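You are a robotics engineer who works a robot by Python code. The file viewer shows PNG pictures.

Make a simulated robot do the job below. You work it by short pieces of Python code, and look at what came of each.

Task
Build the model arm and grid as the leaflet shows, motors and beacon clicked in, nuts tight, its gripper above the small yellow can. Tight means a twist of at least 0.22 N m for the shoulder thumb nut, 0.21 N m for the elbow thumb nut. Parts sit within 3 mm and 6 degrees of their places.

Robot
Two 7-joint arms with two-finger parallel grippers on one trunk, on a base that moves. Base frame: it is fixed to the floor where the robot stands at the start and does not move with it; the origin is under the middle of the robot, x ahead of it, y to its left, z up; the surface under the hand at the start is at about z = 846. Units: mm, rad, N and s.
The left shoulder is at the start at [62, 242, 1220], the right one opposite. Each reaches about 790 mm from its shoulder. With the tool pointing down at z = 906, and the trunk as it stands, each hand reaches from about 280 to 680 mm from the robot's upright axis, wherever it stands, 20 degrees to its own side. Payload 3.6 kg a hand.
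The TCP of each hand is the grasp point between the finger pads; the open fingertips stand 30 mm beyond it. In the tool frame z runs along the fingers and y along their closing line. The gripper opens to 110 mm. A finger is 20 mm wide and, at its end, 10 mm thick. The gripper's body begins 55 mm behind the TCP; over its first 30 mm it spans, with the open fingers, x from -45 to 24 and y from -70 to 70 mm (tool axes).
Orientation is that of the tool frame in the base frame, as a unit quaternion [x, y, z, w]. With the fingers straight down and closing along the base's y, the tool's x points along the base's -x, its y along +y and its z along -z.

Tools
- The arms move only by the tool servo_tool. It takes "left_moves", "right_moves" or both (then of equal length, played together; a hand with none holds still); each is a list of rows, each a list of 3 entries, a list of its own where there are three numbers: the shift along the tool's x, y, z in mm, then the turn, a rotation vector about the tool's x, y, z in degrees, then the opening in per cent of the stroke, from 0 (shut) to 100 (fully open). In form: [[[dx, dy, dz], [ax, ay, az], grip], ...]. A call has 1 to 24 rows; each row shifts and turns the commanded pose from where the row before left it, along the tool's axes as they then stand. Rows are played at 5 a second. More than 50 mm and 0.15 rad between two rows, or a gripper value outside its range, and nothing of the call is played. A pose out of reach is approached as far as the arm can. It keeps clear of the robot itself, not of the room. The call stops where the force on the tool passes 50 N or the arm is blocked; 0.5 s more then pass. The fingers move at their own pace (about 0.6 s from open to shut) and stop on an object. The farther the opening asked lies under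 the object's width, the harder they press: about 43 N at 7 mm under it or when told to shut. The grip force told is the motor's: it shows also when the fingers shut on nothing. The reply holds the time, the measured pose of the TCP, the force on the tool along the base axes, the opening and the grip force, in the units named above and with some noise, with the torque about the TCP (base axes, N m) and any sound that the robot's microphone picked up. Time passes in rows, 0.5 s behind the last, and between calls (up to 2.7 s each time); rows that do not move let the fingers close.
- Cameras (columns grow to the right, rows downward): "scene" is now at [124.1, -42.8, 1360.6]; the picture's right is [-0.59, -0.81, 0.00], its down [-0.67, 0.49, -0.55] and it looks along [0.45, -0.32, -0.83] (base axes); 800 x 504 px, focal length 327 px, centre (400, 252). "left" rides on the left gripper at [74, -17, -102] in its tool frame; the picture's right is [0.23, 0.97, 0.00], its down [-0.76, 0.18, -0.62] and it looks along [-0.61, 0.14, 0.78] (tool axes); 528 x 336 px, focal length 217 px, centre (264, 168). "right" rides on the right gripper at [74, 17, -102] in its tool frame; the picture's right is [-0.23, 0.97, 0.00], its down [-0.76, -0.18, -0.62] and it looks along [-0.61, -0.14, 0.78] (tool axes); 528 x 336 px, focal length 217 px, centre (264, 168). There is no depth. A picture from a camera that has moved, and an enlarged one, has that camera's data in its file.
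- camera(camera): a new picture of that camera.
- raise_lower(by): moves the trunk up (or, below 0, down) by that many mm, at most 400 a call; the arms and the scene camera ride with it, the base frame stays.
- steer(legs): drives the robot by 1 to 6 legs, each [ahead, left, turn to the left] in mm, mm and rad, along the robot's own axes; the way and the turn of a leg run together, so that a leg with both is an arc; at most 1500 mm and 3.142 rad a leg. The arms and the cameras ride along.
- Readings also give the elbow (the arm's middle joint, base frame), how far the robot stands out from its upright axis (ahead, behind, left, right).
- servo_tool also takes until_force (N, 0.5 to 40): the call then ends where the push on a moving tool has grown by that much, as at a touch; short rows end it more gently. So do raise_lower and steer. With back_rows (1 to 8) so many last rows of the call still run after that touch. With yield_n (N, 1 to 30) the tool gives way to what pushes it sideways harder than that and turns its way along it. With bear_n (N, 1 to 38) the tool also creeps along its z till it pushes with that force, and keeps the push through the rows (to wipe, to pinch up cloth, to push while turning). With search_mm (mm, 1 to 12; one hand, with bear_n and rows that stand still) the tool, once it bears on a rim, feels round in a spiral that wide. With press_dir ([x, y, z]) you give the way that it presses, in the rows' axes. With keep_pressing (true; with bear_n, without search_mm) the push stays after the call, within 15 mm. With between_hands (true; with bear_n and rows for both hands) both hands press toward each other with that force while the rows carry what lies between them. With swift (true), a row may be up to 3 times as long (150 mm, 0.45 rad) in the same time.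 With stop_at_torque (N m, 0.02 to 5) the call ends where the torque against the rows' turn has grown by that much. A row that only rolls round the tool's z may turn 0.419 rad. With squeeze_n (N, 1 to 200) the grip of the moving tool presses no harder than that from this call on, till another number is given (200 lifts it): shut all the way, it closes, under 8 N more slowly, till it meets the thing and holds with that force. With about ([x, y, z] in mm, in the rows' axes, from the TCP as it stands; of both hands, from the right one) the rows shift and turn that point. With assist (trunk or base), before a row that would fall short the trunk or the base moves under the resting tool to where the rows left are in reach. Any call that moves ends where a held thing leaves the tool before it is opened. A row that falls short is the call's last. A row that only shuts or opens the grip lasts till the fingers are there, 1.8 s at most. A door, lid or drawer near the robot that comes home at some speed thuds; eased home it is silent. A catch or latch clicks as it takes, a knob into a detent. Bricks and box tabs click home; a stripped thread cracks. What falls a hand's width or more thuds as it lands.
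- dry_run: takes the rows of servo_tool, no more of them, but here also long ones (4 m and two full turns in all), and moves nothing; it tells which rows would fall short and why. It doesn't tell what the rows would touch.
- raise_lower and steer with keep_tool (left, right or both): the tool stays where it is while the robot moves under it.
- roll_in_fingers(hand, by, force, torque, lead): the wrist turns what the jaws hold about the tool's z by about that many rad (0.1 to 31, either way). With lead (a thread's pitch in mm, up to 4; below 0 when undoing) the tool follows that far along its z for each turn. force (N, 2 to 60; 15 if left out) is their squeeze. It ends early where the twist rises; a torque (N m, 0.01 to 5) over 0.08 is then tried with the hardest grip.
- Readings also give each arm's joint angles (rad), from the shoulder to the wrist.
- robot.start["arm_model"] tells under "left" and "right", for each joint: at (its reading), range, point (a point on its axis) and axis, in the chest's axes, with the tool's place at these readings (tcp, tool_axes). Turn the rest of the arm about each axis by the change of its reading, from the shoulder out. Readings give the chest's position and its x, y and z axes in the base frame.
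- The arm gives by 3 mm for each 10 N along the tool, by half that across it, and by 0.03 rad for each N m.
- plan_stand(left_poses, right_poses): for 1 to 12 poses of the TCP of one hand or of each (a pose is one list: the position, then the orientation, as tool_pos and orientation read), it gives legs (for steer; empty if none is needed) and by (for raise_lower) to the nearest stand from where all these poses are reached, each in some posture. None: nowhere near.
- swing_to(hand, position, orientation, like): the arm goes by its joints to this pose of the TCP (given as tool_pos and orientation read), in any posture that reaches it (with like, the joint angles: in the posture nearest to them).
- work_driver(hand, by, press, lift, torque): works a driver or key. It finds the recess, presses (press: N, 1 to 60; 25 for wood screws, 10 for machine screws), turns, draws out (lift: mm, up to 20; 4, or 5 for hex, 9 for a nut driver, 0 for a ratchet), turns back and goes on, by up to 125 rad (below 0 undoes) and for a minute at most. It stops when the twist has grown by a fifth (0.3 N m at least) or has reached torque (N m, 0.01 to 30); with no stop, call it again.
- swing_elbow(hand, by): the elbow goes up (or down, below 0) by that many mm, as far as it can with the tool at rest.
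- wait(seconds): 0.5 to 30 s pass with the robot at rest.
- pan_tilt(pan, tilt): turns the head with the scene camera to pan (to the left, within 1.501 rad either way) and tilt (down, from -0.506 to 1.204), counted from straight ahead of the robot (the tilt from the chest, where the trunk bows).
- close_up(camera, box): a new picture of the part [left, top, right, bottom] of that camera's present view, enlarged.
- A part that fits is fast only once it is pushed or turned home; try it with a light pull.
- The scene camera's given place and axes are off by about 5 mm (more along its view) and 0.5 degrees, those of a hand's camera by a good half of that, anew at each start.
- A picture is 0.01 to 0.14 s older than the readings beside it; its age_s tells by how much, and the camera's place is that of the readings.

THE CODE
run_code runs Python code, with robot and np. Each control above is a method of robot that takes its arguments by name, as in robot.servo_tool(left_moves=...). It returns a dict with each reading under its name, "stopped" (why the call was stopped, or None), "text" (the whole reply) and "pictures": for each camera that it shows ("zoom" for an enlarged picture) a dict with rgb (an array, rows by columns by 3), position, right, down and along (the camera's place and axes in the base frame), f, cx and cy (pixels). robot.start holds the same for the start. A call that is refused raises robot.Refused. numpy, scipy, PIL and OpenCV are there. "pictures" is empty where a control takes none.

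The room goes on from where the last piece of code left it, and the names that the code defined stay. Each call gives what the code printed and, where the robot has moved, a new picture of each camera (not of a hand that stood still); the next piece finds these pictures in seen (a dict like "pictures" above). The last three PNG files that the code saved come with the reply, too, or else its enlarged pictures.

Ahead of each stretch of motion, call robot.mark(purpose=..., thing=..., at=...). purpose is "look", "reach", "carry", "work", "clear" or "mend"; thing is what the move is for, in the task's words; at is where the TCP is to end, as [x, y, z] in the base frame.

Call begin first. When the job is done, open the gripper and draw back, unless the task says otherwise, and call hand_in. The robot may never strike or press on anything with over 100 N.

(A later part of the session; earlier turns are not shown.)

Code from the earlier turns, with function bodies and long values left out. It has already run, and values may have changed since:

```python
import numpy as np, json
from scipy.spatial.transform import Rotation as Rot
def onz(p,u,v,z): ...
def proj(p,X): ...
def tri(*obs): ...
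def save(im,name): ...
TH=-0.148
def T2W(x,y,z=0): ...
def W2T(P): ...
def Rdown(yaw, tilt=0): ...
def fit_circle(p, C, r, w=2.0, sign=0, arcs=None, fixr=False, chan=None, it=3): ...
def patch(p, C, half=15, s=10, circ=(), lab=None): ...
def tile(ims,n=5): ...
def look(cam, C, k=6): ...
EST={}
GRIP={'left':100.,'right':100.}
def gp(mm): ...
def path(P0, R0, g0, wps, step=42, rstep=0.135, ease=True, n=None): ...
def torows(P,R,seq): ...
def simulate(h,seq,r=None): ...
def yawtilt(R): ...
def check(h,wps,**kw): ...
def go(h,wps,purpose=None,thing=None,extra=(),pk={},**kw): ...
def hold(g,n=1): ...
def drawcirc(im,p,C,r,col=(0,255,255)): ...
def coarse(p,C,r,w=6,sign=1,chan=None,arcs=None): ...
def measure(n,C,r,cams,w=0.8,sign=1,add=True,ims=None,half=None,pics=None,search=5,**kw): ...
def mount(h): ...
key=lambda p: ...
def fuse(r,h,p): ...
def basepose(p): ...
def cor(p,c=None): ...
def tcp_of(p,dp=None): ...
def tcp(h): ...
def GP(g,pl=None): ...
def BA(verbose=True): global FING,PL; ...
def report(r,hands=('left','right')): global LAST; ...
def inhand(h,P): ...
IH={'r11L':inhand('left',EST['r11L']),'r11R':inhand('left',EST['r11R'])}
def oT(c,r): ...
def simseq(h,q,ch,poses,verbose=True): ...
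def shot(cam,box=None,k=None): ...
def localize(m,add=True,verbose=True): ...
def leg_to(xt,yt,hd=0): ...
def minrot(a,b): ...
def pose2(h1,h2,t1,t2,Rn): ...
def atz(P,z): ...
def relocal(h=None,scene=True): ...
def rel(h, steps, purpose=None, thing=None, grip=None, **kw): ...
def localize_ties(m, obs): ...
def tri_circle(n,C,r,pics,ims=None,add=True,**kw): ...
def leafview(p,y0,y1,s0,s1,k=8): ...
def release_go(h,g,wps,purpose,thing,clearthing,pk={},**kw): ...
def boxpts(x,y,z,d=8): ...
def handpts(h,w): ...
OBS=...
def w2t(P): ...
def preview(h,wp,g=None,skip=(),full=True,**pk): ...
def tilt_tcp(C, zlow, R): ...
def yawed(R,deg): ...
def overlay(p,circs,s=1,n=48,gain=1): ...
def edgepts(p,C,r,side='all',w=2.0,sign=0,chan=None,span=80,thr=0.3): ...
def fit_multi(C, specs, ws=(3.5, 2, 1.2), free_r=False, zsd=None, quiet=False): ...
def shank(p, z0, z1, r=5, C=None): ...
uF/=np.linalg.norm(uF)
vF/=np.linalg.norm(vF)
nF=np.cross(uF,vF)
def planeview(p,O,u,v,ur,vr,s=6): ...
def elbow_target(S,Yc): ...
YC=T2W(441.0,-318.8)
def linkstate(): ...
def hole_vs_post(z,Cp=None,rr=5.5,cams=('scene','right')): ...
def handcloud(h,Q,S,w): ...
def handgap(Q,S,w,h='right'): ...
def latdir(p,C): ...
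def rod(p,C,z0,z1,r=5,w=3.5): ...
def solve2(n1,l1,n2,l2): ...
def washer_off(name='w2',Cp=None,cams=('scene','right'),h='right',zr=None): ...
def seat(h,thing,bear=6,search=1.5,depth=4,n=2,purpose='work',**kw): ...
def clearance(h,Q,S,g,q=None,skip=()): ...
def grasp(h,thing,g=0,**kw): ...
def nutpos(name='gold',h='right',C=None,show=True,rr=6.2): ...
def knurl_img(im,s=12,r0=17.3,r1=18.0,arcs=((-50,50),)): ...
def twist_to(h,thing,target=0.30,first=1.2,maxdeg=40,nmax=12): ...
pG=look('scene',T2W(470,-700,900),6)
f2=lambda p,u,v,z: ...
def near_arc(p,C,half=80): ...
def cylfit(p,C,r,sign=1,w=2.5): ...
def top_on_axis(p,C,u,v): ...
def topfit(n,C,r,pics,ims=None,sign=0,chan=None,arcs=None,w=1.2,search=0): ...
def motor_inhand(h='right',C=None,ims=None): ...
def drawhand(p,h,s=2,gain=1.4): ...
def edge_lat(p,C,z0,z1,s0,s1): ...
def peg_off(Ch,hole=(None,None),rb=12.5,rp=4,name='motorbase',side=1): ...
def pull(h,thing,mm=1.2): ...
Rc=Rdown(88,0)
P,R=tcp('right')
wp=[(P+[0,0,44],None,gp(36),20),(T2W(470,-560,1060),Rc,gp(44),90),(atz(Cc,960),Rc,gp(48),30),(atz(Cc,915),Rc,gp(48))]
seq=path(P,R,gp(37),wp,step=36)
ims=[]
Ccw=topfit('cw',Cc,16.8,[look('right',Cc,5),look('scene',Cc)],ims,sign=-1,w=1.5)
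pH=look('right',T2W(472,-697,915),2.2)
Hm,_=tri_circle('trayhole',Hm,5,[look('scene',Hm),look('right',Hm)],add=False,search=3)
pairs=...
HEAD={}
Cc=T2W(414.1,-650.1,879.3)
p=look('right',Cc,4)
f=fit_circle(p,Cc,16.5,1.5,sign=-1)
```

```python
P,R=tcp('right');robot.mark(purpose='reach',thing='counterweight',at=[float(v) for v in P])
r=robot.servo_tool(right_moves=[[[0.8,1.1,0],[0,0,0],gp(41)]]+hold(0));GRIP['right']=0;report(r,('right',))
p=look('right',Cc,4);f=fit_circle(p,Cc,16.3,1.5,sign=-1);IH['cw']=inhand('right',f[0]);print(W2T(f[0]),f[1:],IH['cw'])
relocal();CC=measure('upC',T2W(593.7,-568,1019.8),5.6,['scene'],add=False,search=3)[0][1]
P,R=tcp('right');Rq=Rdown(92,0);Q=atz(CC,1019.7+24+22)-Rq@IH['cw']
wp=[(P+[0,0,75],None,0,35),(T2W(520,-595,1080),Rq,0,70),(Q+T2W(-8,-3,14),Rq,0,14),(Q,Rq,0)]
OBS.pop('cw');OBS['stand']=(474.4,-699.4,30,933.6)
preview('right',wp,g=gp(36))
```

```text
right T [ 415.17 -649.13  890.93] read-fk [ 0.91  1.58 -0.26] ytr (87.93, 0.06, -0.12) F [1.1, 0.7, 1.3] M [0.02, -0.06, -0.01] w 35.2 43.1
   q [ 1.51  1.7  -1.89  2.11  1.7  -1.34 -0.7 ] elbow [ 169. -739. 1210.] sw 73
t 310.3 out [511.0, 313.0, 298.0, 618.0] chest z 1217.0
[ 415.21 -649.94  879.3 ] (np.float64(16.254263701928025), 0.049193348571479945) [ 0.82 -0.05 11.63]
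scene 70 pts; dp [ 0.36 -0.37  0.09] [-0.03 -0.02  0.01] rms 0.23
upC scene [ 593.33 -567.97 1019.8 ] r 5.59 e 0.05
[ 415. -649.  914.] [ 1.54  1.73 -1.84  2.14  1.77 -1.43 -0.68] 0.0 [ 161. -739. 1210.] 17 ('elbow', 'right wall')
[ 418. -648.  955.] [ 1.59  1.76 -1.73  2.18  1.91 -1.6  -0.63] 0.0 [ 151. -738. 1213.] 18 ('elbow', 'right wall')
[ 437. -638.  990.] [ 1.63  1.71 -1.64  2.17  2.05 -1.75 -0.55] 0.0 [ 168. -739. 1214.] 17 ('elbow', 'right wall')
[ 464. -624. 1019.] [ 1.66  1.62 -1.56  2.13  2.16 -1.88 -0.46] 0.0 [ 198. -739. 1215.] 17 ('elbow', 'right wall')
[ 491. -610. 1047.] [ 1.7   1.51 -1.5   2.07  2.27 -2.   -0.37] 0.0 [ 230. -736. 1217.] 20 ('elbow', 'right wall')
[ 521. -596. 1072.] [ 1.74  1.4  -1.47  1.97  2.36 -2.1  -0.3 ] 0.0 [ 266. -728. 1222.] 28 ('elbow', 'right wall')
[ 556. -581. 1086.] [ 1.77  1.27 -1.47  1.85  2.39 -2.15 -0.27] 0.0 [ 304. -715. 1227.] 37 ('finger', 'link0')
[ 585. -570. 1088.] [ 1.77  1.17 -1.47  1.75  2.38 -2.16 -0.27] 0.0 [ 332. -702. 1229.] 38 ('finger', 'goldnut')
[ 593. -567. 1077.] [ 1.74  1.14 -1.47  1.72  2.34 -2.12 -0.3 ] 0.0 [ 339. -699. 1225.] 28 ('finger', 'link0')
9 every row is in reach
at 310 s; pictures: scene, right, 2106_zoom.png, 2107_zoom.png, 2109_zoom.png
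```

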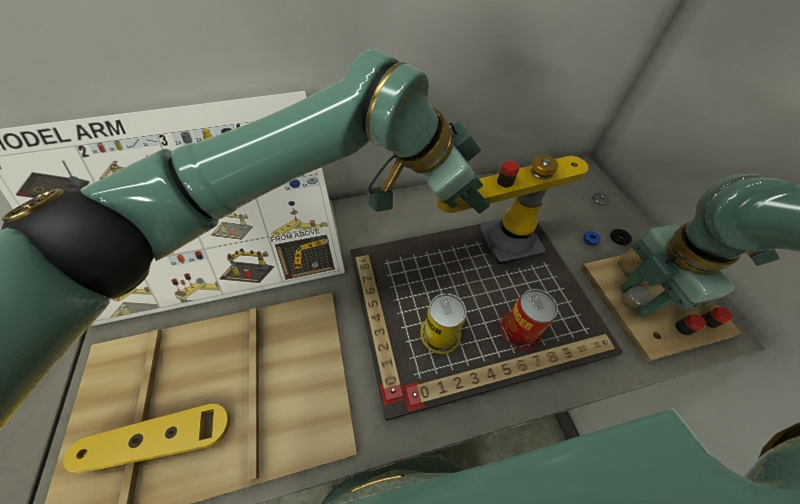

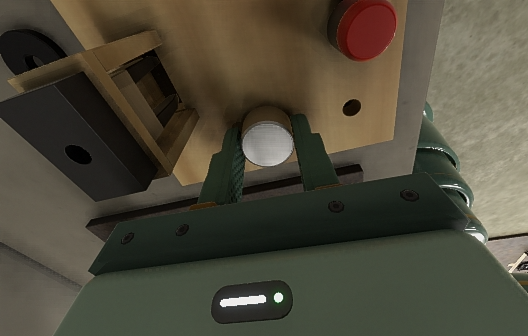

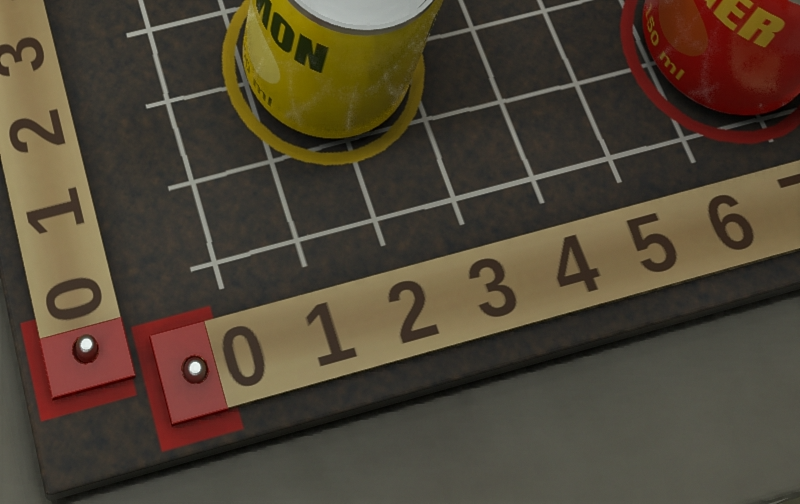

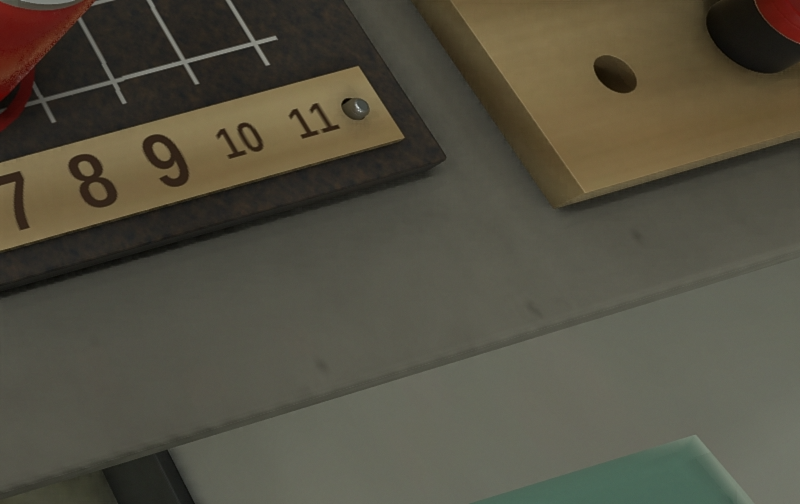

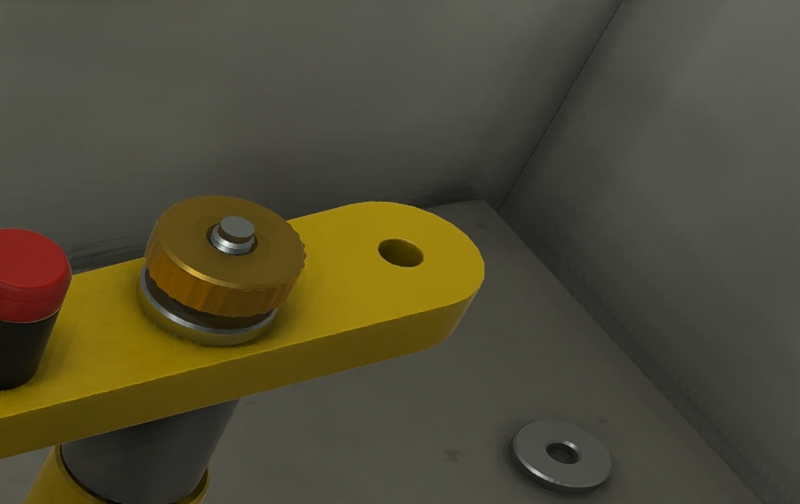

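```python
r=go('right',wp,'carry','counterweight',pk=dict(step=38))
relocal('right')
P,R=tcp('right');C=P+R@IH['cw'];print('top',W2T(C),'hole',W2T(CC))
pS=look('scene',C-[0,0,25],6);pR=look('right',C-[0,0,25],3.5)
cs=[(C,16.3),(C-[0,0,22],18),(CC,5.6,(255,0,0))]
a=overlay(pS,cs,s=3,gain=1.8);save(a[250:1250,700:1700],'a.png');save(overlay(pR,cs,s=2,gain=1.5),'b.png')
```

```text
right T [ 593.32 -567.09 1078.65] read-fk [ 1.52 -0.3  -0.31] ytr (91.97, -0.13, 0.15) F [0.6, 0.1, -2.0] M [0.0, 0.02, 0.01] w 35.2 42.9
   q [ 1.83  1.15 -1.58  1.72  2.35 -2.08 -0.32] elbow [ 338. -700. 1238.] sw 92
t 313.1 out [530.0, 313.0, 298.0, 579.0] chest z 1216.8
   off aim [0.07 0.06 1.33] [-0.11  0.16 -0.03]
scene 69 pts; dp [ 0.42 -0.32  0.03] [-0.02 -0.03  0.  ] rms 0.23
right 33 pts; dp [ 0.39  0.   -0.27] [0.02 0.04 0.02] rms 0.21
top [ 592.85 -568.05 1067.22] hole [ 593.33 -567.97 1019.8 ]
at 313 s; pictures: scene, right, a.png, b.png
```

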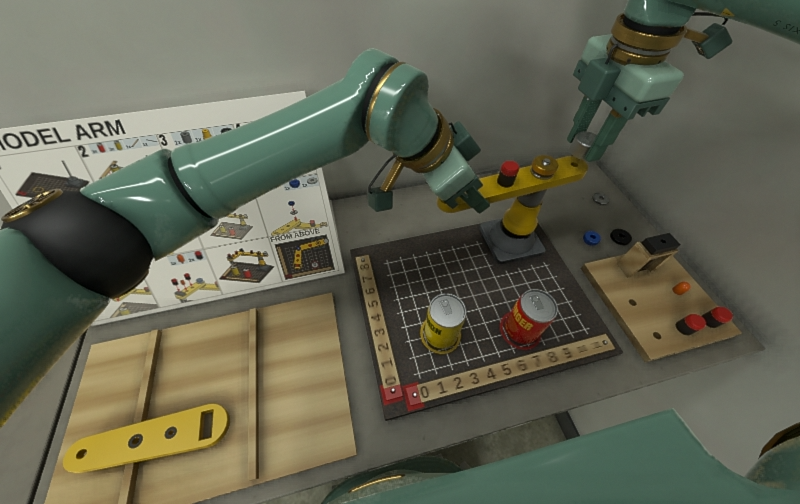

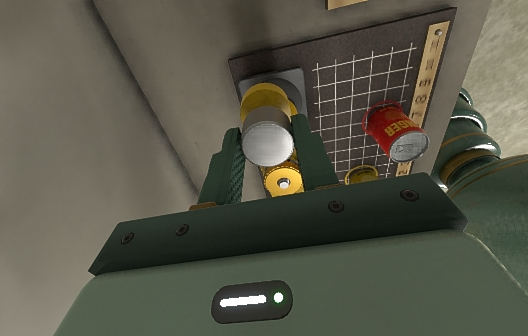

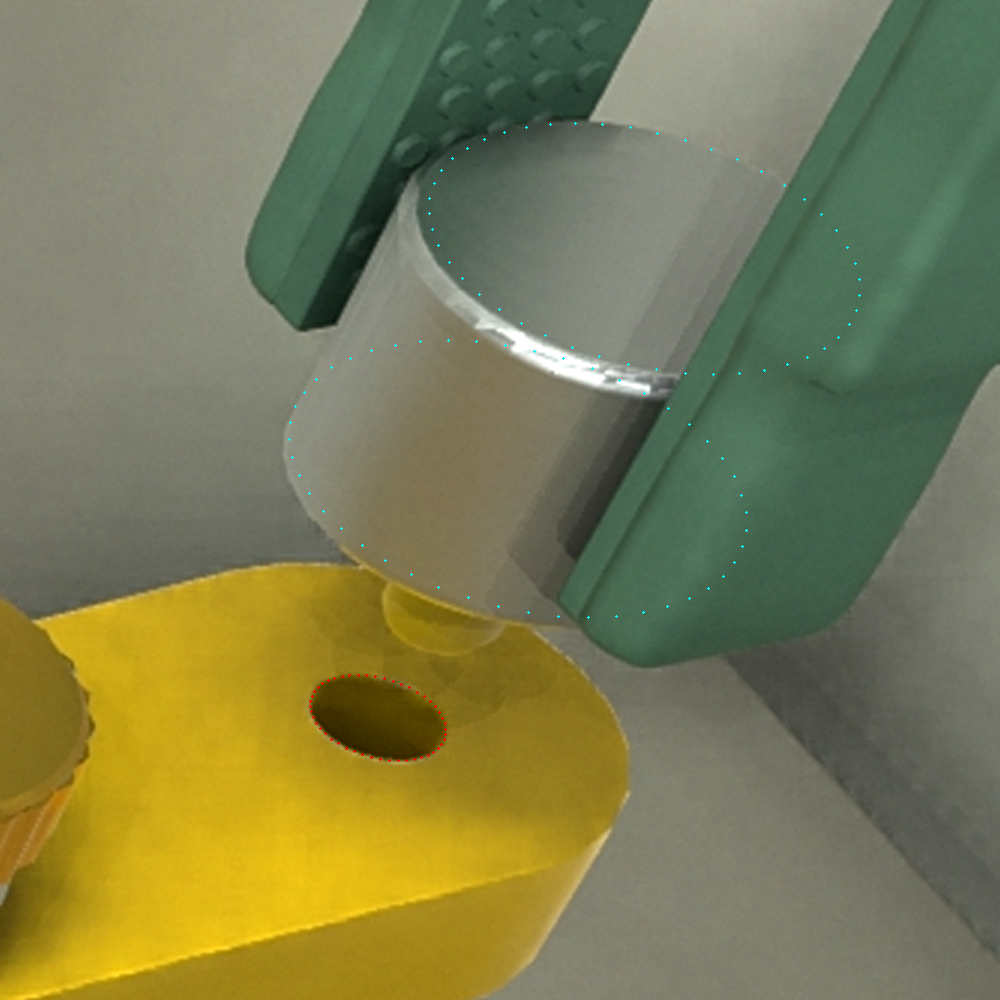

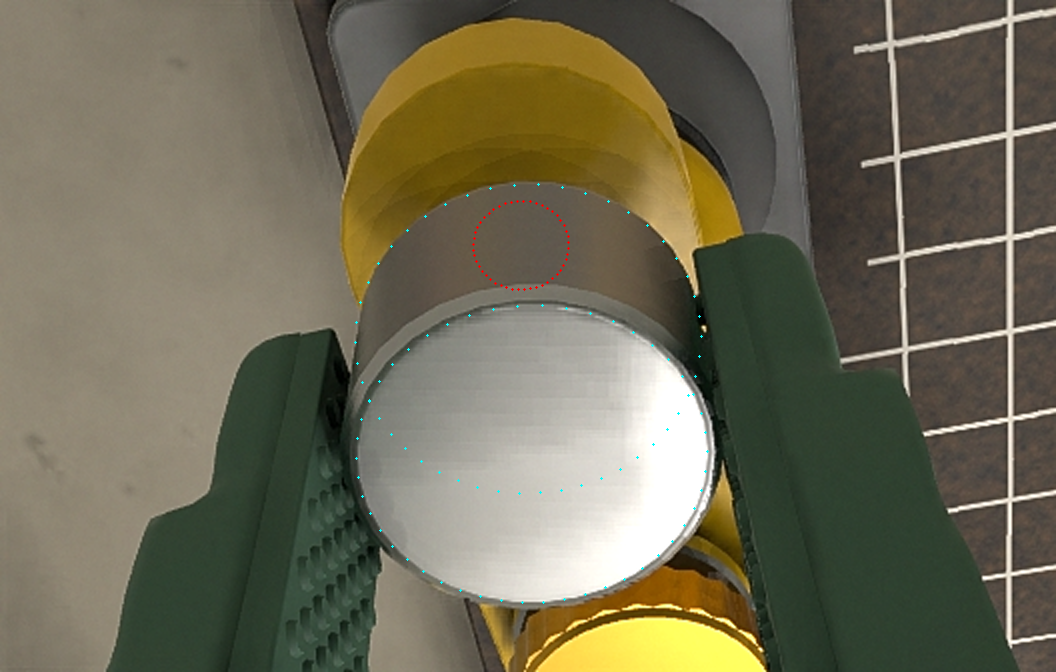

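```python
nS=latdir(pS,CC);hS=fit_circle(pS,CC,5.6,0.8,sign=1)[0]
e=edge_lat(pS,CC,1048,1060,15,21);print('edge',e,'hole',(hS-CC)@nS,W2T(nS))
bR=fit_circle(pR,C-[0,0,22.5],18,1.0,sign=0,arcs=near_arc(pR,C,70));print('base R',W2T(bR[0]),bR[1:])
bS=fit_circle(pS,C-[0,0,22.5],18,1.5,sign=0,arcs=[(50,170)]);print('base S',W2T(bS[0]),bS[1:])
B=tri((pR,*proj(pR,bR[0])),(pS,*proj(pS,bS[0])))[0];print(W2T(B),W2T(B-CC))
for z0 in (1033,1035): print(rod(pS,CC,z0-4,z0,5,2))
Cg_=nutpos(C=T2W(588.6,-509.2,1039.4),show=False)
save(patch(pS,atz(CC,1032),14,25,[(atz(B,1032),5),(CC,5.6)]),'t.png')
```

```text
edge 17.70000000000004 hole 0.02550085039918704 [0.74 0.67 0.  ]
base R [ 592.69 -568.42 1044.72] (np.float64(17.77031958196259), 0.015918838121876888)
base S [ 591.54 -566.19 1044.72] (np.float64(17.171880163507385), 0.08932100307600166)
[ 592.84 -567.7  1043.43] [-0.48  0.27 23.63]
(np.float64(-0.42500000000000515), 9.850000000000001)
(np.float64(-0.4500000000000055), 10.0)
gold hand cam [ 588.29 -508.89 1039.4 ] tri [ 588.33 -508.99 1039.57] [0.06 0.06] in hand [-58.43   2.32  39.14]
at 313 s; pictures: t.png
```

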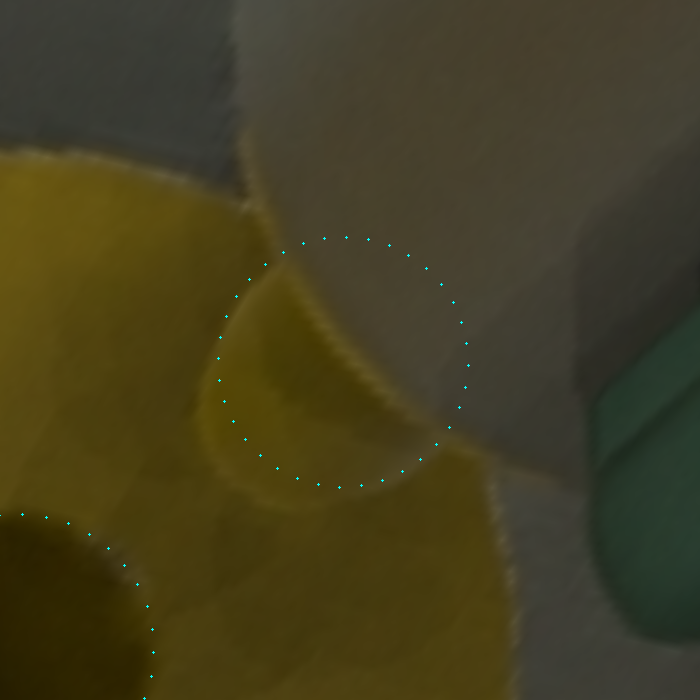

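```python
IH['cwbase']=inhand('right',B)
r=rel('right',[(0.5,0,-4),(0,0,-5),(0,0,-3),(0,0,-5),(0,0,-4),(0,0,-3),(0,0,-2.5)],'carry','counterweight',until_force=5)
P,R=tcp('right');B=P+R@IH['cwbase'];print(W2T(B-CC),r['left_force'])
pS=look('scene',B,6);a=overlay(pS,[(CC,18)],s=3,gain=1.8);save(a[250:1250,700:1700],'a.png')
```

```text
STOPPED: stopped in row 5 (right hand): the force on the tool changed by as much as was asked; the commanded pose now lies on the row's line, as far along as the tool got
   stopped in row 5 (right hand) : the force on the tool changed by as much as was asked; the commanded pose now lies on the row's line, as far along as the tool got
right T [ 592.79 -567.74 1066.99] read-fk [ 0.38 -1.65 -0.57] ytr (91.89, -0.06, -0.1) F [0.1, 0.1, -2.1] M [-0.02, -0.05, 0.02] w 35.2 42.8
   q [ 1.8   1.15 -1.57  1.73  2.31 -2.04 -0.34] elbow [ 338. -699. 1234.] sw 92
t 314.6 out [530.0, 313.0, 298.0, 580.0] chest z 1216.8
   moved [ -0.01  -0.54 -11.86]
[-0.31 -0.21 11.77] [-0.5, -0.2, -1.5]
at 315 s; pictures: scene, right, a.png
```

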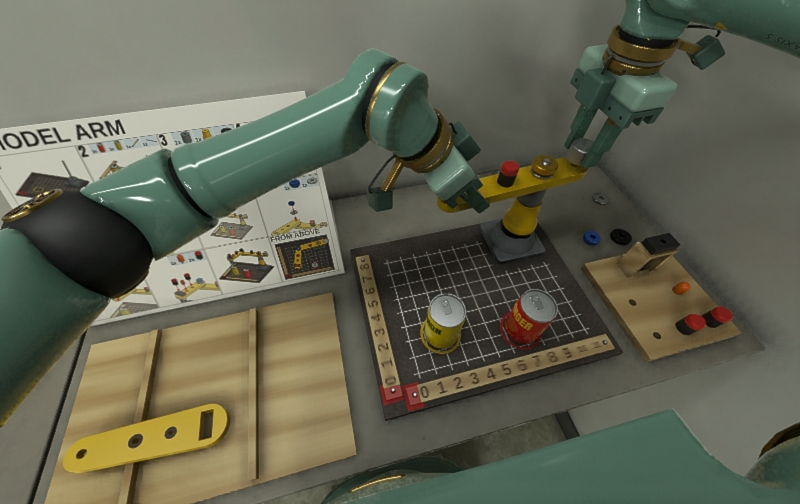

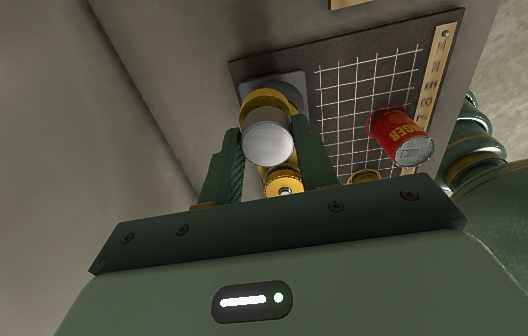

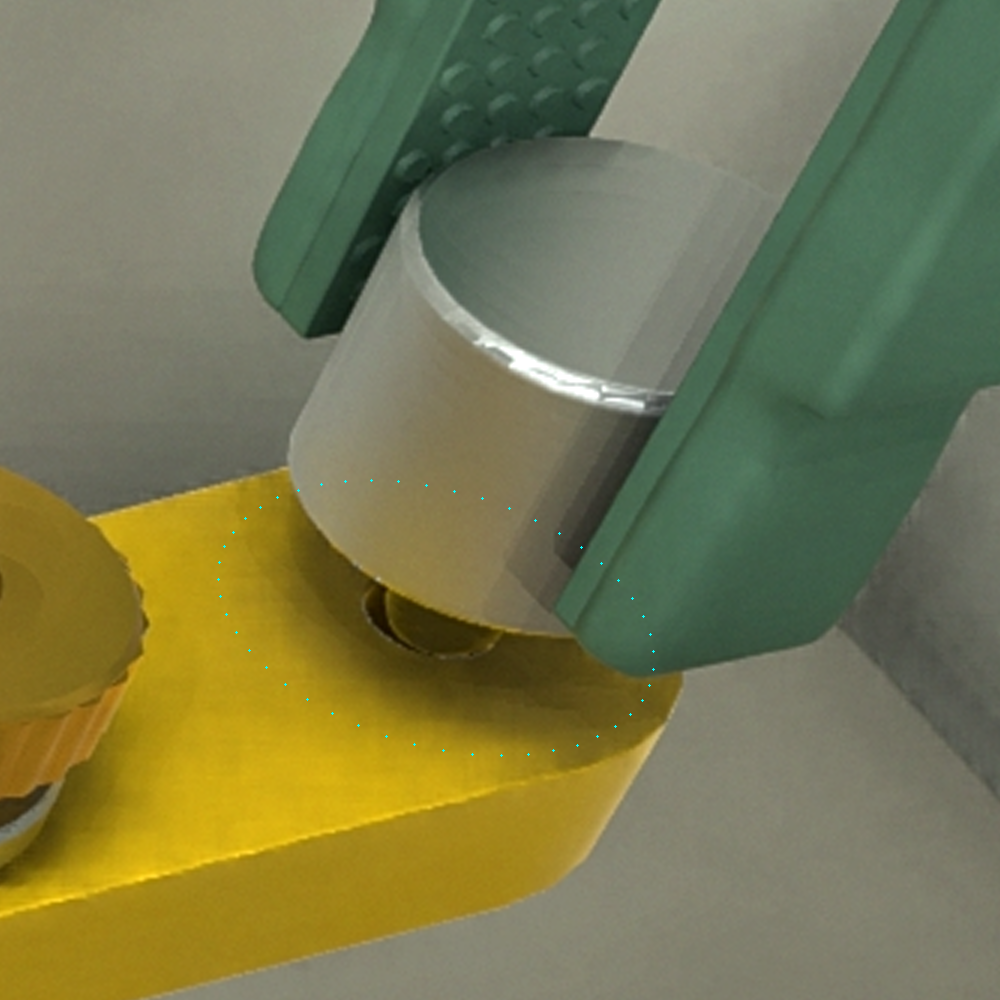

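```python
relocal('right');P,R=tcp('right');B=P+R@IH['cwbase'];pS=look('scene',B,6);pR=look('right',B,3.5)
e=edge_lat(pS,CC,1036,1048,14,21);hS=fit_circle(pS,CC,5.6,0.8,sign=1,arcs=[(60,190)],fixr=True)[0]
print('edge',e-18.1,'hole',(hS-CC)@nS,rod(pS,CC,1021,1023,5,2),'by pose',W2T(B-CC))
Cg_=nutpos(C=T2W(588.6,-509.2,1039.4),show=False)
save(patch(pS,CC,12,30,[(CC,5.6)]),'t.png')
```

```text
scene 69 pts; dp [ 0.47 -0.15 -0.19] [-0.02 -0.02  0.01] rms 0.24
right 33 pts; dp [ 0.13  0.11 -0.32] [0.   0.01 0.02] rms 0.21
edge -0.9499999999999567 hole 0.26857694614587985 (np.float64(1.149999999999988), 9.5) by pose [-0.51 -0.3  12.09]
gold hand cam [ 588.29 -509.05 1039.4 ] tri [ 588.37 -509.06 1039.5 ] [0.11 0.11] in hand [-58.91   2.34  27.74]
at 315 s; pictures: t.png
```

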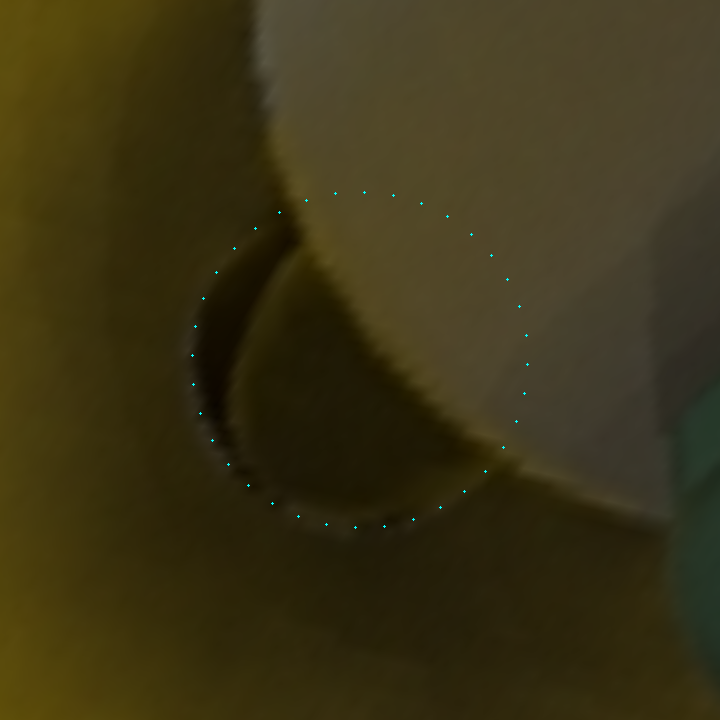

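```python
r=rel('right',[(0.5,0.9,0),(0,0,-1.5),(0,0,-4),(0,0,-4),(0,0,-2.5),(0,0,-2)],'carry','counterweight',until_force=5)
P,R=tcp('right');B=P+R@IH['cwbase'];print(W2T(B-CC),r['left_force'])
pS=look('scene',B,6);a=overlay(pS,[(CC,18)],s=3,gain=1.8);save(a[250:1250,700:1700],'a.png')
```

```text
STOPPED: stopped in row 6 (right hand): the force on the tool changed by as much as was asked; the commanded pose now lies on the row's line, as far along as the tool got
   stopped in row 6 (right hand) : the force on the tool changed by as much as was asked; the commanded pose now lies on the row's line, as far along as the tool got
right T [ 592.93 -567.27 1055.3 ] read-fk [ 0.14 -0.94  0.21] ytr (91.93, -0.15, -0.43) F [2.2, 0.6, -1.0] M [0.0, -0.05, 0.02] w 35.2 43.1
   q [ 1.76  1.16 -1.56  1.74  2.27 -2.   -0.36] elbow [ 336. -699. 1227.] sw 92
t 316.6 out [529.0, 313.0, 298.0, 581.0] chest z 1216.8
   moved [  0.32   0.57 -12.  ]
[0.02 0.21 0.08] [-0.9, -0.1, 0.4]
at 317 s; pictures: scene, right, a.png
```

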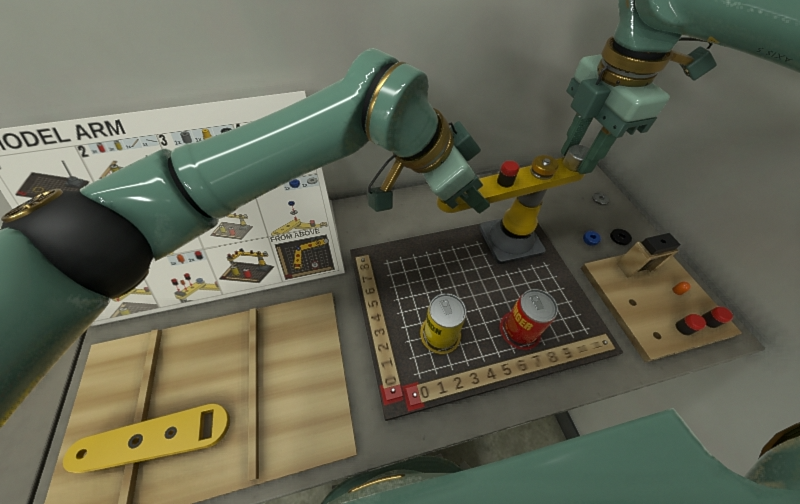

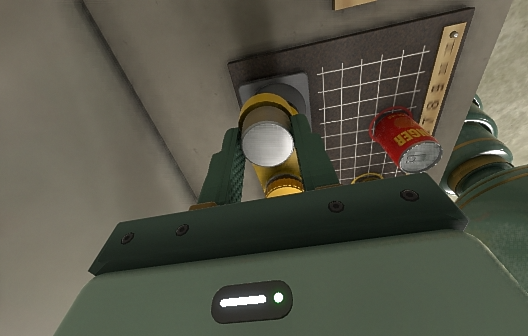

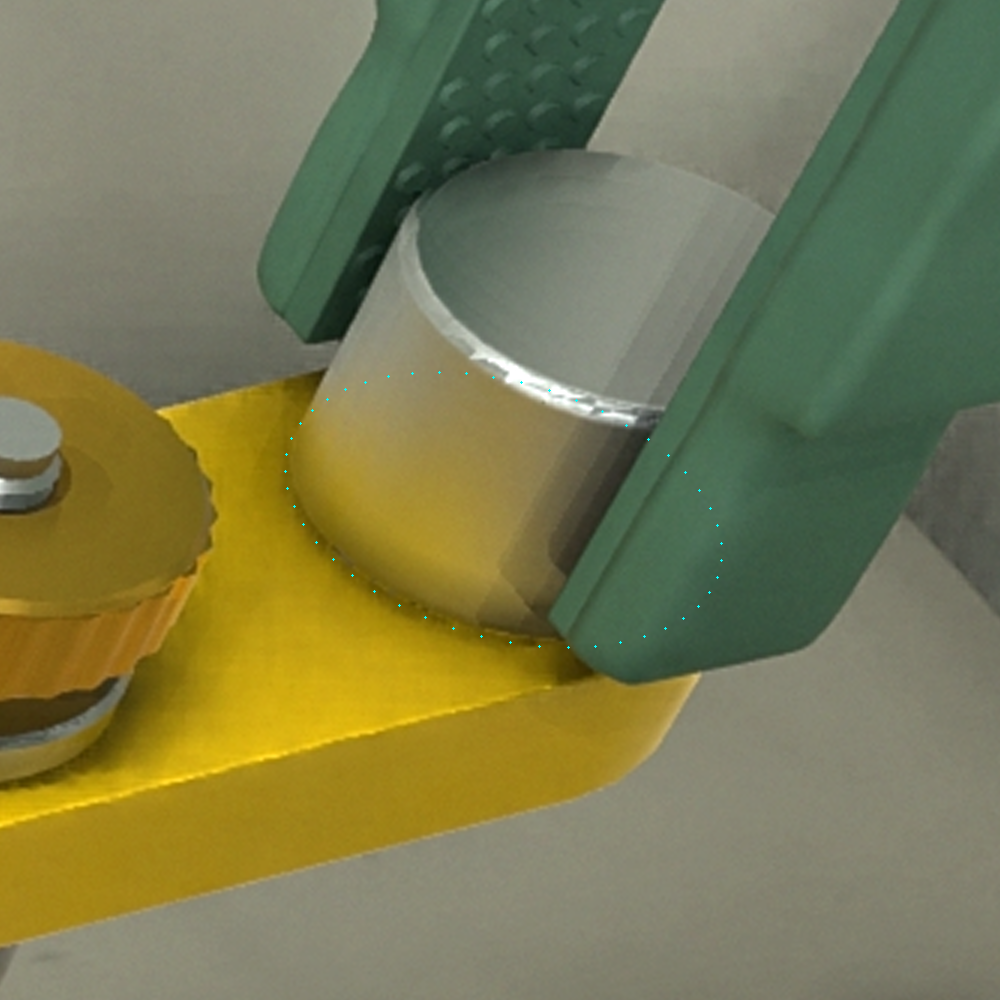

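```python
from scipy.spatial.distance import cdist
def gap2(QL,SL,wl,QR,SR,wr):
    A,ra=handcloud('right',QR,SR,wr);B,rb=handcloud('left',QL,SL,wl);return float((cdist(A,B)-ra[:,None]-rb[None]).min())
print('uF',W2T(uF),'vF',W2T(vF),'nF',W2T(nF),{k:W2T(EST[k]) for k in EST if k.startswith('fore')})
E=T2W(575.3,-359.8,1043.0);uE=(YC-E)*[1,1,0];print(W2T(YC),np.linalg.norm(uE));uE/=np.linalg.norm(uE);azE=np.degrees(np.arctan2(W2T(uE*1000)[1],W2T(uE*1000)[0]));print(azE)
def foregrip(E,u,d,t,zlow=-14):
    yaw=np.degrees(np.arctan2(u[1],u[0])-TH)-180;S=Rdown(yaw,t)
    # the pad's middle at the link's mid-height lies d from the pivot
    Q=tilt_tcp(E+u*d,E[2]+zlow,S);s=(Q[2]-(E[2]-8))/-S[2,2];M=Q+s*S[:,2];Q=Q+((E+u*d-M)@u)*u
    return Q,S
for d in (100,112,124):
    for t in (20,30,38):
        Q,S=foregrip(E,uE,d,t);print(d,t,W2T(Q).round(),[round(gap2(Q,S,48,atz(E,1080),Rdown(y,0),40)) for y in range(-90,211,30)],'washer',[round(gap2(Q,S,48,tilt_tcp(E,1043,Rdown(y,15)),Rdown(y,15),40)) for y in (45,60,75,90,105,120)])
```

```text
uF [ 0.01 -0.99 -0.1 ] vF [1.   0.01 0.  ] nF [ 0.   -0.1   0.99] {'foreP': array([391.52, 167.05, 876.65]), 'foreA': array([392.06, 109.08, 870.71]), 'foreB': array([392.26,  69.21, 866.54])}
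[ 441.  -318.8    0. ] 140.41898019854725
163.02326814391103
100 20 [ 471. -328. 1061.] [14, 22, 8, 2, 14, 14, 8, 8, 27, 24, 7] washer [7, 10, 16, 13, 14, 19]
100 30 [ 466. -326. 1060.] [30, 38, 31, 24, 36, 30, 23, 23, 44, 40, 22] washer [23, 26, 33, 28, 29, 34]
100 38 [ 462. -325. 1059.] [43, 52, 46, 40, 50, 44, 37, 37, 58, 54, 35] washer [37, 40, 47, 42, 42, 47]
112 20 [ 459. -324. 1061.] [25, 34, 19, 12, 25, 25, 19, 19, 39, 35, 18] washer [18, 21, 28, 25, 25, 30]
112 30 [ 454. -323. 1060.] [41, 50, 41, 34, 46, 42, 35, 35, 56, 52, 33] washer [35, 38, 45, 40, 40, 45]
112 38 [ 450. -322. 1059.] [55, 64, 56, 49, 60, 56, 49, 49, 70, 66, 47] washer [47, 52, 59, 54, 54, 59]
124 20 [ 448. -321. 1061.] [37, 45, 31, 24, 36, 37, 31, 30, 51, 47, 29] washer [30, 33, 40, 36, 36, 41]
124 30 [ 443. -319. 1060.] [53, 62, 51, 44, 56, 54, 47, 47, 68, 64, 45] washer [45, 50, 57, 52, 52, 57]
124 38 [ 439. -318. 1059.] [67, 76, 65, 59, 70, 68, 61, 61, 82, 78, 59] washer [58, 64, 71, 66, 66, 71]
at 317 s; pictures: none, as the robot has not moved
```

```python
OBS['cwU']=(593.3,-568,18,1043,1020)
FP=EST['foreP']
# level link frame -> the aslant one
uh=uF*[1,1,0];uh/=np.linalg.norm(uh);Rs=minrot(np.array([0,0,1.]),nF)
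def foregrip(E,u,d,t,zlow=-16):
    yaw=np.degrees(np.arctan2(u[1],u[0])-TH)-180;S=Rdown(yaw,t)
    Q=tilt_tcp(E+u*d,E[2]+zlow,S);s=(Q[2]-(E[2]-7))/-S[2,2];M=Q+s*S[:,2];Q=Q+((E+u*d-M)@u)*u
    return Q,S
Q0,S0=foregrip(FP,uh,106,33);QF=FP+Rs@(Q0-FP);SF=Rs@S0;print(W2T(QF),yawtilt(SF),'lowest tip',W2T(QF+SF@np.array([10,0,30.])))
Pl,Rl=tcp('left')
wl=[(Pl+T2W(0,14,48),None,gp(54),25),(T2W(505,-215,1070),Rdown(205,25),gp(60),90),(T2W(420,-30,1000),Rdown(130,28),gp(64),90),(QF-SF[:,2]*75,SF,gp(66),20),(QF-SF[:,2]*45,SF,gp(66))]
preview('left',wl,g=gp(54),step=48,rstep=0.148)
```

```text
[392.43  46.16 878.84] (90.43, 38.9, -0.0) lowest tip [392.35  57.22 849.21]
[ 577. -377. 1053.] [ 1.45 -0.05 -1.31  1.41 -2.17  1.33  2.67] 0.0 [ 489.   14. 1147.] 8 ('finger', 'link12')
[ 572. -359. 1074.] [ 1.49  0.   -1.29  1.46 -2.1   1.38  2.58] 0.0 [ 493.   29. 1160.] 18 ('finger', 'stud')
[ 564. -343. 1075.] [ 1.51  0.04 -1.3   1.47 -2.01  1.43  2.4 ] 0.0 [ 495.   40. 1166.] 9 ('finger', 'stud')
[ 556. -325. 1075.] [ 1.53  0.07 -1.31  1.49 -1.94  1.48  2.23] 0.0 [ 496.   51. 1171.] -2 ('finger', 'stud')
[ 548. -307. 1074.] [ 1.55  0.1  -1.33  1.5  -1.87  1.54  2.06] 0.0 [ 497.   61. 1177.] 9 ('finger', 'stud')
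[ 540. -290. 1073.] [ 1.58  0.13 -1.36  1.51 -1.82  1.6   1.89] 0.0 [ 497.   69. 1184.] 28 ('finger', 'stud')
[ 531. -272. 1072.] [ 1.6   0.16 -1.38  1.53 -1.78  1.66  1.73] 0.0 [ 498.   77. 1192.] 45 ('finger', 'link14')
[ 523. -254. 1070.] [ 1.63  0.18 -1.42  1.54 -1.75  1.72  1.57] 0.0 [ 498.   83. 1200.] 61 ('finger', 'link14')
[ 515. -236. 1067.] [ 1.66  0.2  -1.46  1.57 -1.74  1.78  1.42] 0.0 [ 497.   89. 1208.] 79 ('finger', 'link14')
[ 507. -219. 1064.] [ 1.69  0.22 -1.5   1.6  -1.73  1.83  1.27] 0.0 [ 497.   95. 1216.] 98 ('finger', 'link14')
[ 498. -199. 1060.] [ 1.71  0.25 -1.54  1.64 -1.71  1.87  1.12] 0.0 [ 495.  105. 1220.] 106 ('camera', 'leaflet')
[ 488. -179. 1054.] [ 1.73  0.28 -1.57  1.69 -1.71  1.91  0.97] 0.0 [ 494.  115. 1224.] 105 ('camera', 'leaflet')
[ 479. -159. 1048.] [ 1.74  0.31 -1.62  1.74 -1.71  1.94  0.83] 0.0 [ 492.  124. 1229.] 106 ('camera', 'leaflet')
[ 470. -139. 1041.] [ 1.76  0.34 -1.66  1.79 -1.72  1.96  0.69] 0.0 [ 489.  133. 1233.] 107 ('camera', 'leaflet')
[ 461. -118. 1033.] [ 1.78  0.37 -1.71  1.85 -1.74  1.98  0.56] 0.0 [ 487.  142. 1237.] 111 ('camera', 'leaflet')
[ 451.  -99. 1026.] [ 1.8   0.39 -1.75  1.91 -1.76  1.99  0.44] 0.0 [ 484.  150. 1241.] 117 ('camera', 'leaflet')
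[ 443.  -80. 1018.] [ 1.82  0.41 -1.8   1.98 -1.79  1.99  0.33] 0.0 [ 482.  156. 1246.] 124 ('camera', 'leaflet')
[ 435.  -65. 1010.] [ 1.84  0.43 -1.85  2.04 -1.83  1.99  0.22] 0.0 [ 480.  160. 1250.] 132 ('camera', 'leaflet')
[ 428.  -51. 1003.] [ 1.86  0.43 -1.89  2.09 -1.87  1.98  0.13] 0.0 [ 479.  162. 1254.] 142 ('camera', 'leaflet')
[420. -36. 992.] [ 1.87  0.42 -1.95  2.15 -1.91  1.97  0.05] 0.0 [ 479.  160. 1257.] 151 ('camera', 'leaflet')
[412. -23. 980.] [ 1.88  0.4  -2.02  2.19 -1.97  1.97 -0.02] 0.0 [ 481.  152. 1258.] 155 ('camera', 'plate')
[406. -15. 968.] [ 1.88  0.35 -2.08  2.22 -2.02  1.96 -0.07] 0.0 [ 485.  139. 1258.] 138 ('camera', 'plate')
[401.  -9. 955.] [ 1.88  0.29 -2.14  2.25 -2.08  1.95 -0.12] 0.0 [ 490.  122. 1256.] 120 ('camera', 'plate')
[396.  -3. 943.] [ 1.87  0.23 -2.21  2.28 -2.14  1.94 -0.16] 0.0 [ 493.  104. 1253.] 104 ('camera', 'plate')
[393.   8. 926.] [ 1.85  0.21 -2.27  2.29 -2.2   1.92 -0.15] 0.0 [ 495.  100. 1244.] 85 ('camera', 'plate')
[393.  18. 914.] [ 1.83  0.23 -2.31  2.29 -2.24  1.89 -0.14] 0.0 [ 494.  107. 1236.] 72 ('camera', 'plate')
26 every row is in reach
at 317 s; pictures: scene
```

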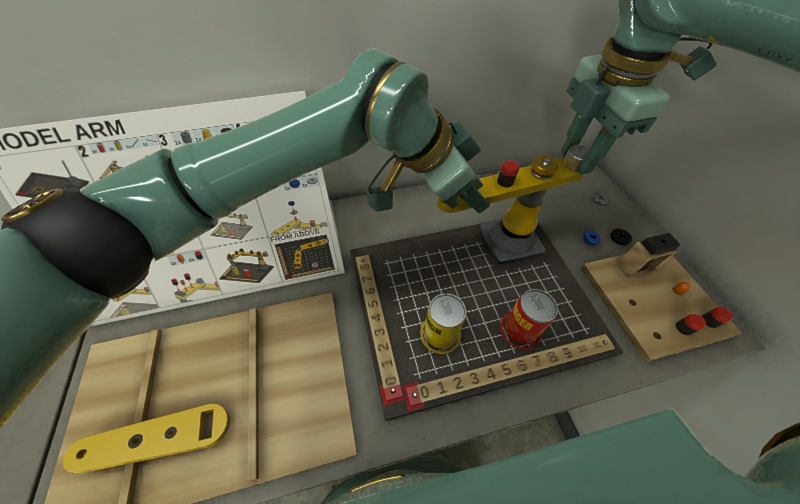

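```python
wl=[(Pl+T2W(0,22,84),None,gp(54),28),(T2W(505,-215,1095),Rdown(205,25),gp(60),90),(T2W(420,-30,1000),Rdown(130,28),gp(64),90),(QF-SF[:,2]*75,SF,gp(66),20),(QF-SF[:,2]*45,SF,gp(66))]
seqL=path(Pl,Rl,gp(54),wl,step=46,rstep=0.19);sL=simulate('left',seqL)
for (Q,S,g_),x in zip(seqL,sL):
    c=clearance('left',Q,S,g_,x[0]);print(W2T(Q).round(),x[0],round(x[1],1),round(c[0]),c[1:])
Cb=EST['bw1'];Rb=Rdown(0,0);P,R=tcp('right')
wr=[(P+[0,0,42],None,gp(48),18),(T2W(566,-690,1075),Rdown(30,0),gp(52),60),(atz(Cb,980),Rb,gp(54),40),(atz(Cb,900),Rb,gp(54))]
preview('right',wr+[(atz(Cb,871.5),Rb,gp(50),0)],g=gp(48),skip=('bw1',),n=len(seqL)+2)
```

```text
[ 577. -378. 1052.] [ 1.45 -0.05 -1.31  1.4  -2.17  1.32  2.67] 0.0 7 ('finger', 'link12')
[ 577. -366. 1094.] [ 1.52 -0.02 -1.27  1.45 -2.14  1.39  2.67] 0.0 25 ('finger', 'stud')
[ 569. -347. 1109.] [ 1.56  0.03 -1.26  1.47 -2.04  1.45  2.52] 0.0 22 ('finger', 'stud')
[ 559. -326. 1108.] [ 1.58  0.07 -1.27  1.49 -1.94  1.51  2.3 ] 0.0 20 ('finger', 'stud')
[ 549. -305. 1106.] [ 1.6   0.11 -1.29  1.5  -1.86  1.58  2.08] 0.0 25 ('finger', 'stud')
[ 538. -284. 1103.] [ 1.63  0.14 -1.33  1.51 -1.8   1.66  1.86] 0.0 38 ('finger', 'stud')
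[ 528. -262. 1100.] [ 1.66  0.17 -1.37  1.53 -1.75  1.74  1.66] 0.0 60 ('finger', 'stud')
[ 518. -241. 1095.] [ 1.69  0.19 -1.41  1.55 -1.72  1.81  1.46] 0.0 85 ('finger', 'link14')
[ 508. -219. 1089.] [ 1.73  0.21 -1.47  1.59 -1.71  1.88  1.27] 0.0 103 ('finger', 'link14')
[ 496. -195. 1081.] [ 1.75  0.25 -1.52  1.64 -1.7   1.93  1.08] 0.0 117 ('camera', 'leaflet')
[ 484. -169. 1070.] [ 1.76  0.29 -1.57  1.71 -1.7   1.97  0.89] 0.0 115 ('camera', 'leaflet')
[ 472. -143. 1058.] [ 1.78  0.33 -1.62  1.78 -1.71  1.99  0.72] 0.0 115 ('camera', 'leaflet')
[ 460. -118. 1045.] [ 1.79  0.37 -1.68  1.85 -1.74  2.01  0.55] 0.0 117 ('camera', 'leaflet')
[ 449.  -93. 1032.] [ 1.81  0.4  -1.75  1.93 -1.77  2.02  0.4 ] 0.0 123 ('camera', 'leaflet')
[ 438.  -71. 1019.] [ 1.83  0.43 -1.81  2.01 -1.82  2.01  0.26] 0.0 132 ('camera', 'leaflet')
[ 429.  -52. 1007.] [ 1.85  0.44 -1.87  2.09 -1.87  2.    0.14] 0.0 142 ('camera', 'leaflet')
[419. -34. 992.] [ 1.87  0.43 -1.95  2.16 -1.93  1.99  0.03] 0.0 153 ('camera', 'leaflet')
[409. -19. 975.] [ 1.87  0.38 -2.04  2.21 -2.    1.98 -0.05] 0.0 149 ('camera', 'plate')
[402. -11. 959.] [ 1.87  0.31 -2.11  2.24 -2.07  1.97 -0.11] 0.0 126 ('camera', 'plate')
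[396.  -4. 944.] [ 1.87  0.24 -2.19  2.27 -2.14  1.96 -0.16] 0.0 105 ('camera', 'plate')
[393.   8. 926.] [ 1.84  0.22 -2.26  2.29 -2.21  1.93 -0.16] 0.0 84 ('camera', 'plate')
[393.  18. 914.] [ 1.82  0.24 -2.3   2.29 -2.25  1.91 -0.15] 0.0 72 ('camera', 'plate')
[ 593. -567. 1071.] [ 1.8   1.15 -1.56  1.73  2.31 -2.04 -0.34] 0.0 [ 336. -700. 1231.] 6 ('finger', 'cwU')
[ 592. -573. 1093.] [ 1.86  1.16 -1.57  1.72  2.38 -2.11 -0.3 ] 0.0 [ 334. -700. 1240.] 21 ('finger', 'cwU')
[ 590. -580. 1095.] [ 1.87  1.17 -1.58  1.71  2.38 -2.12 -0.22] 0.0 [ 330. -702. 1241.] 22 ('finger', 'cwU')
[ 588. -590. 1093.] [ 1.88  1.19 -1.59  1.7   2.38 -2.11 -0.16] 0.0 [ 325. -705. 1240.] 22 ('finger', 'cwU')
[ 586. -601. 1091.] [ 1.88  1.21 -1.6   1.69  2.37 -2.11 -0.1 ] 0.0 [ 319. -708. 1240.] 24 ('finger', 'cwU')
[ 583. -611. 1089.] [ 1.89  1.23 -1.62  1.68  2.37 -2.1  -0.04] 0.0 [ 314. -711. 1239.] 26 ('finger', 'cwU')
[ 581. -622. 1087.] [ 1.89  1.25 -1.63  1.67  2.36 -2.1   0.01] 0.0 [ 309. -713. 1238.] 31 ('finger', 'cwU')
[ 579. -632. 1086.] [ 1.9   1.26 -1.64  1.66  2.35 -2.09  0.07] 0.0 [ 304. -715. 1238.] 37 ('finger', 'cwU')
[ 577. -642. 1083.] [ 1.9   1.28 -1.65  1.65  2.35 -2.09  0.13] 0.0 [ 299. -717. 1237.] 39 ('elbow', 'right wall')
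[ 574. -652. 1081.] [ 1.9   1.3  -1.65  1.64  2.34 -2.08  0.19] 0.0 [ 295. -719. 1236.] 37 ('elbow', 'right wall')
[ 572. -660. 1077.] [ 1.9   1.31 -1.66  1.62  2.33 -2.07  0.25] 0.0 [ 291. -720. 1235.] 36 ('elbow', 'right wall')
[ 570. -669. 1073.] [ 1.9   1.32 -1.67  1.61  2.32 -2.05  0.31] 0.0 [ 287. -722. 1233.] 34 ('elbow', 'right wall')
[ 568. -677. 1069.] [ 1.9   1.33 -1.68  1.6   2.3  -2.04  0.37] 0.0 [ 284. -723. 1232.] 33 ('elbow', 'right wall')
[ 566. -686. 1061.] [ 1.89  1.35 -1.69  1.59  2.28 -2.01  0.42] 0.0 [ 280. -724. 1230.] 32 ('elbow', 'right wall')
[ 562. -698. 1049.] [ 1.87  1.37 -1.7   1.57  2.25 -1.97  0.45] 0.0 [ 274. -726. 1227.] 30 ('elbow', 'right wall')
[ 559. -707. 1035.] [ 1.84  1.38 -1.72  1.56  2.22 -1.91  0.48] 0.0 [ 270. -728. 1223.] 28 ('elbow', 'right wall')
[ 556. -715. 1018.] [ 1.81  1.39 -1.73  1.54  2.18 -1.85  0.52] 0.0 [ 267. -728. 1220.] 28 ('elbow', 'right wall')
[ 554. -722. 1002.] [ 1.78  1.4  -1.75  1.53  2.15 -1.79  0.56] 0.0 [ 265. -729. 1217.] 27 ('elbow', 'right wall')
[ 552. -727.  984.] [ 1.75  1.4  -1.77  1.52  2.12 -1.72  0.61] 0.0 [ 265. -729. 1214.] 27 ('elbow', 'right wall')
[ 550. -731.  960.] [ 1.7   1.39 -1.79  1.49  2.08 -1.63  0.58] 0.0 [ 267. -729. 1209.] 27 ('elbow', 'right wall')
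[ 550. -732.  931.] [ 1.64  1.37 -1.81  1.47  2.04 -1.52  0.53] 0.0 [ 272. -727. 1203.] 29 ('elbow', 'right wall')
[ 550. -732.  903.] [ 1.59  1.35 -1.84  1.43  2.01 -1.42  0.49] 0.0 [ 280. -724. 1196.] 23 ('finger', 'blue')
[ 550. -732.  881.] [ 1.54  1.32 -1.85  1.4   1.99 -1.35  0.45] 0.0 [ 286. -722. 1190.] 13 ('finger', 'blue')
[ 550. -732.  872.] [ 1.52  1.31 -1.86  1.38  1.98 -1.31  0.44] 0.0 [ 289. -720. 1187.] 14 ('finger', 'blue')
24 every row is in reach
at 317 s; pictures: scene
```

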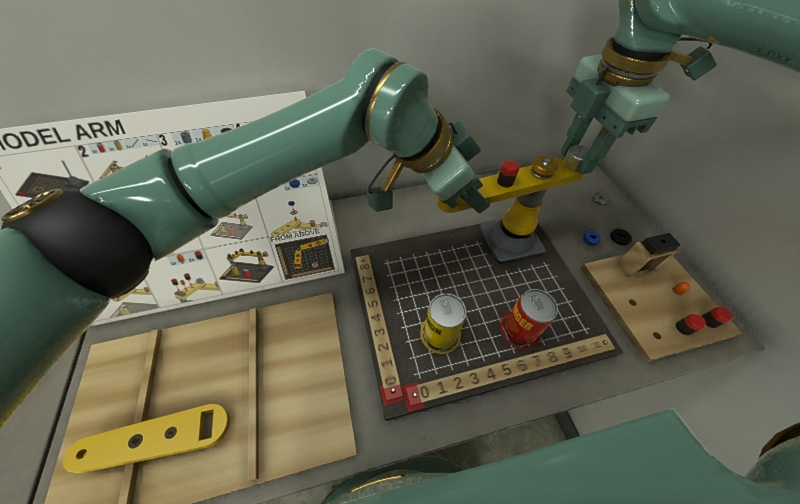

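```python
def go2(wl,wr,gl,gr,purpose,thing,at='right',openfirst=False,pl={},pr={},**kw):
    Pl,Rl=tcp('left');Pr,Rr=tcp('right')
    sl=path(Pl,Rl,gl,wl,**pl);sr=path(Pr,Rr,gr,wr,**pr);n=max(len(sl),len(sr))
    sl=path(Pl,Rl,gl,wl,n=n,**pl);sr=path(Pr,Rr,gr,wr,n=n,**pr)
    L=(hold(gl) if openfirst else [])+torows(Pl,Rl,sl);Rw=(hold(gr) if openfirst else [])+torows(Pr,Rr,sr)
    assert len(L)<=24,len(L)
    robot.mark(purpose=purpose,thing=thing,at=[float(v) for v in (sr if at=='right' else sl)[-1][0]])
    r=robot.servo_tool(left_moves=L,right_moves=Rw,**kw);GRIP['left']=L[-1][2];GRIP['right']=Rw[-1][2];report(r)
    for h,s in (('left',sl),('right',sr)):
        P,R=tcp(h);print('   off aim',h,W2T(P-s[-1][0]),np.degrees(Rot.from_matrix(R@s[-1][1].T).as_rotvec()))
    return r
wl=[(Pl+T2W(0,22,84),None,gp(54),28),(T2W(505,-215,1095),Rdown(205,25),gp(60),90),(T2W(422,-35,1000),Rdown(138,28),gp(64),60),(T2W(400,-8,958),Rdown(111,34),gp(66))]
pl=dict(step=46,rstep=0.148)
s=path(Pl,Rl,gp(54),wl,**pl);print(len(s),min(clearance('left',*x) for x in s[1:]))
if len(s)<=23:
    r=go2(wl,wr,gp(54),gp(48),'reach','small black washer and forearm link',openfirst=True,pl=pl)
```

```text
23 (np.float64(19.641236872642786), 'finger', 'stud')
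left T [399.93  -7.57 958.39] read-fk [-0.26 -1.14  0.01] ytr (111.18, 33.83, -0.01) F [0.5, 0.0, -0.4] M [0.02, -0.01, 0.02] w 65.1 0.1
   q [ 1.86  0.38 -2.09  2.24 -2.03  1.95 -0.05] elbow [ 483.  146. 1249.] sw 68
right T [ 548.03 -732.26  899.64] read-fk [ 1.57 -1.28 -0.02] ytr (-0.02, -0.55, 0.14) F [0.7, 0.2, 0.1] M [0.0, 0.02, -0.04] w 53.1 0.1
   q [ 1.61  1.35 -1.88  1.43  2.02 -1.42  0.48] elbow [ 281. -723. 1195.] sw 73
t 322.2 out [485.0, 313.0, 403.0, 611.0] chest z 1215.2
   off aim left [-0.07  0.43  0.39] [-0.16 -0.05  0.18]
   off aim right [-1.77 -0.46 -0.36] [ 0.22  0.52 -0.02]
at 322 s; pictures: scene, right, left
```

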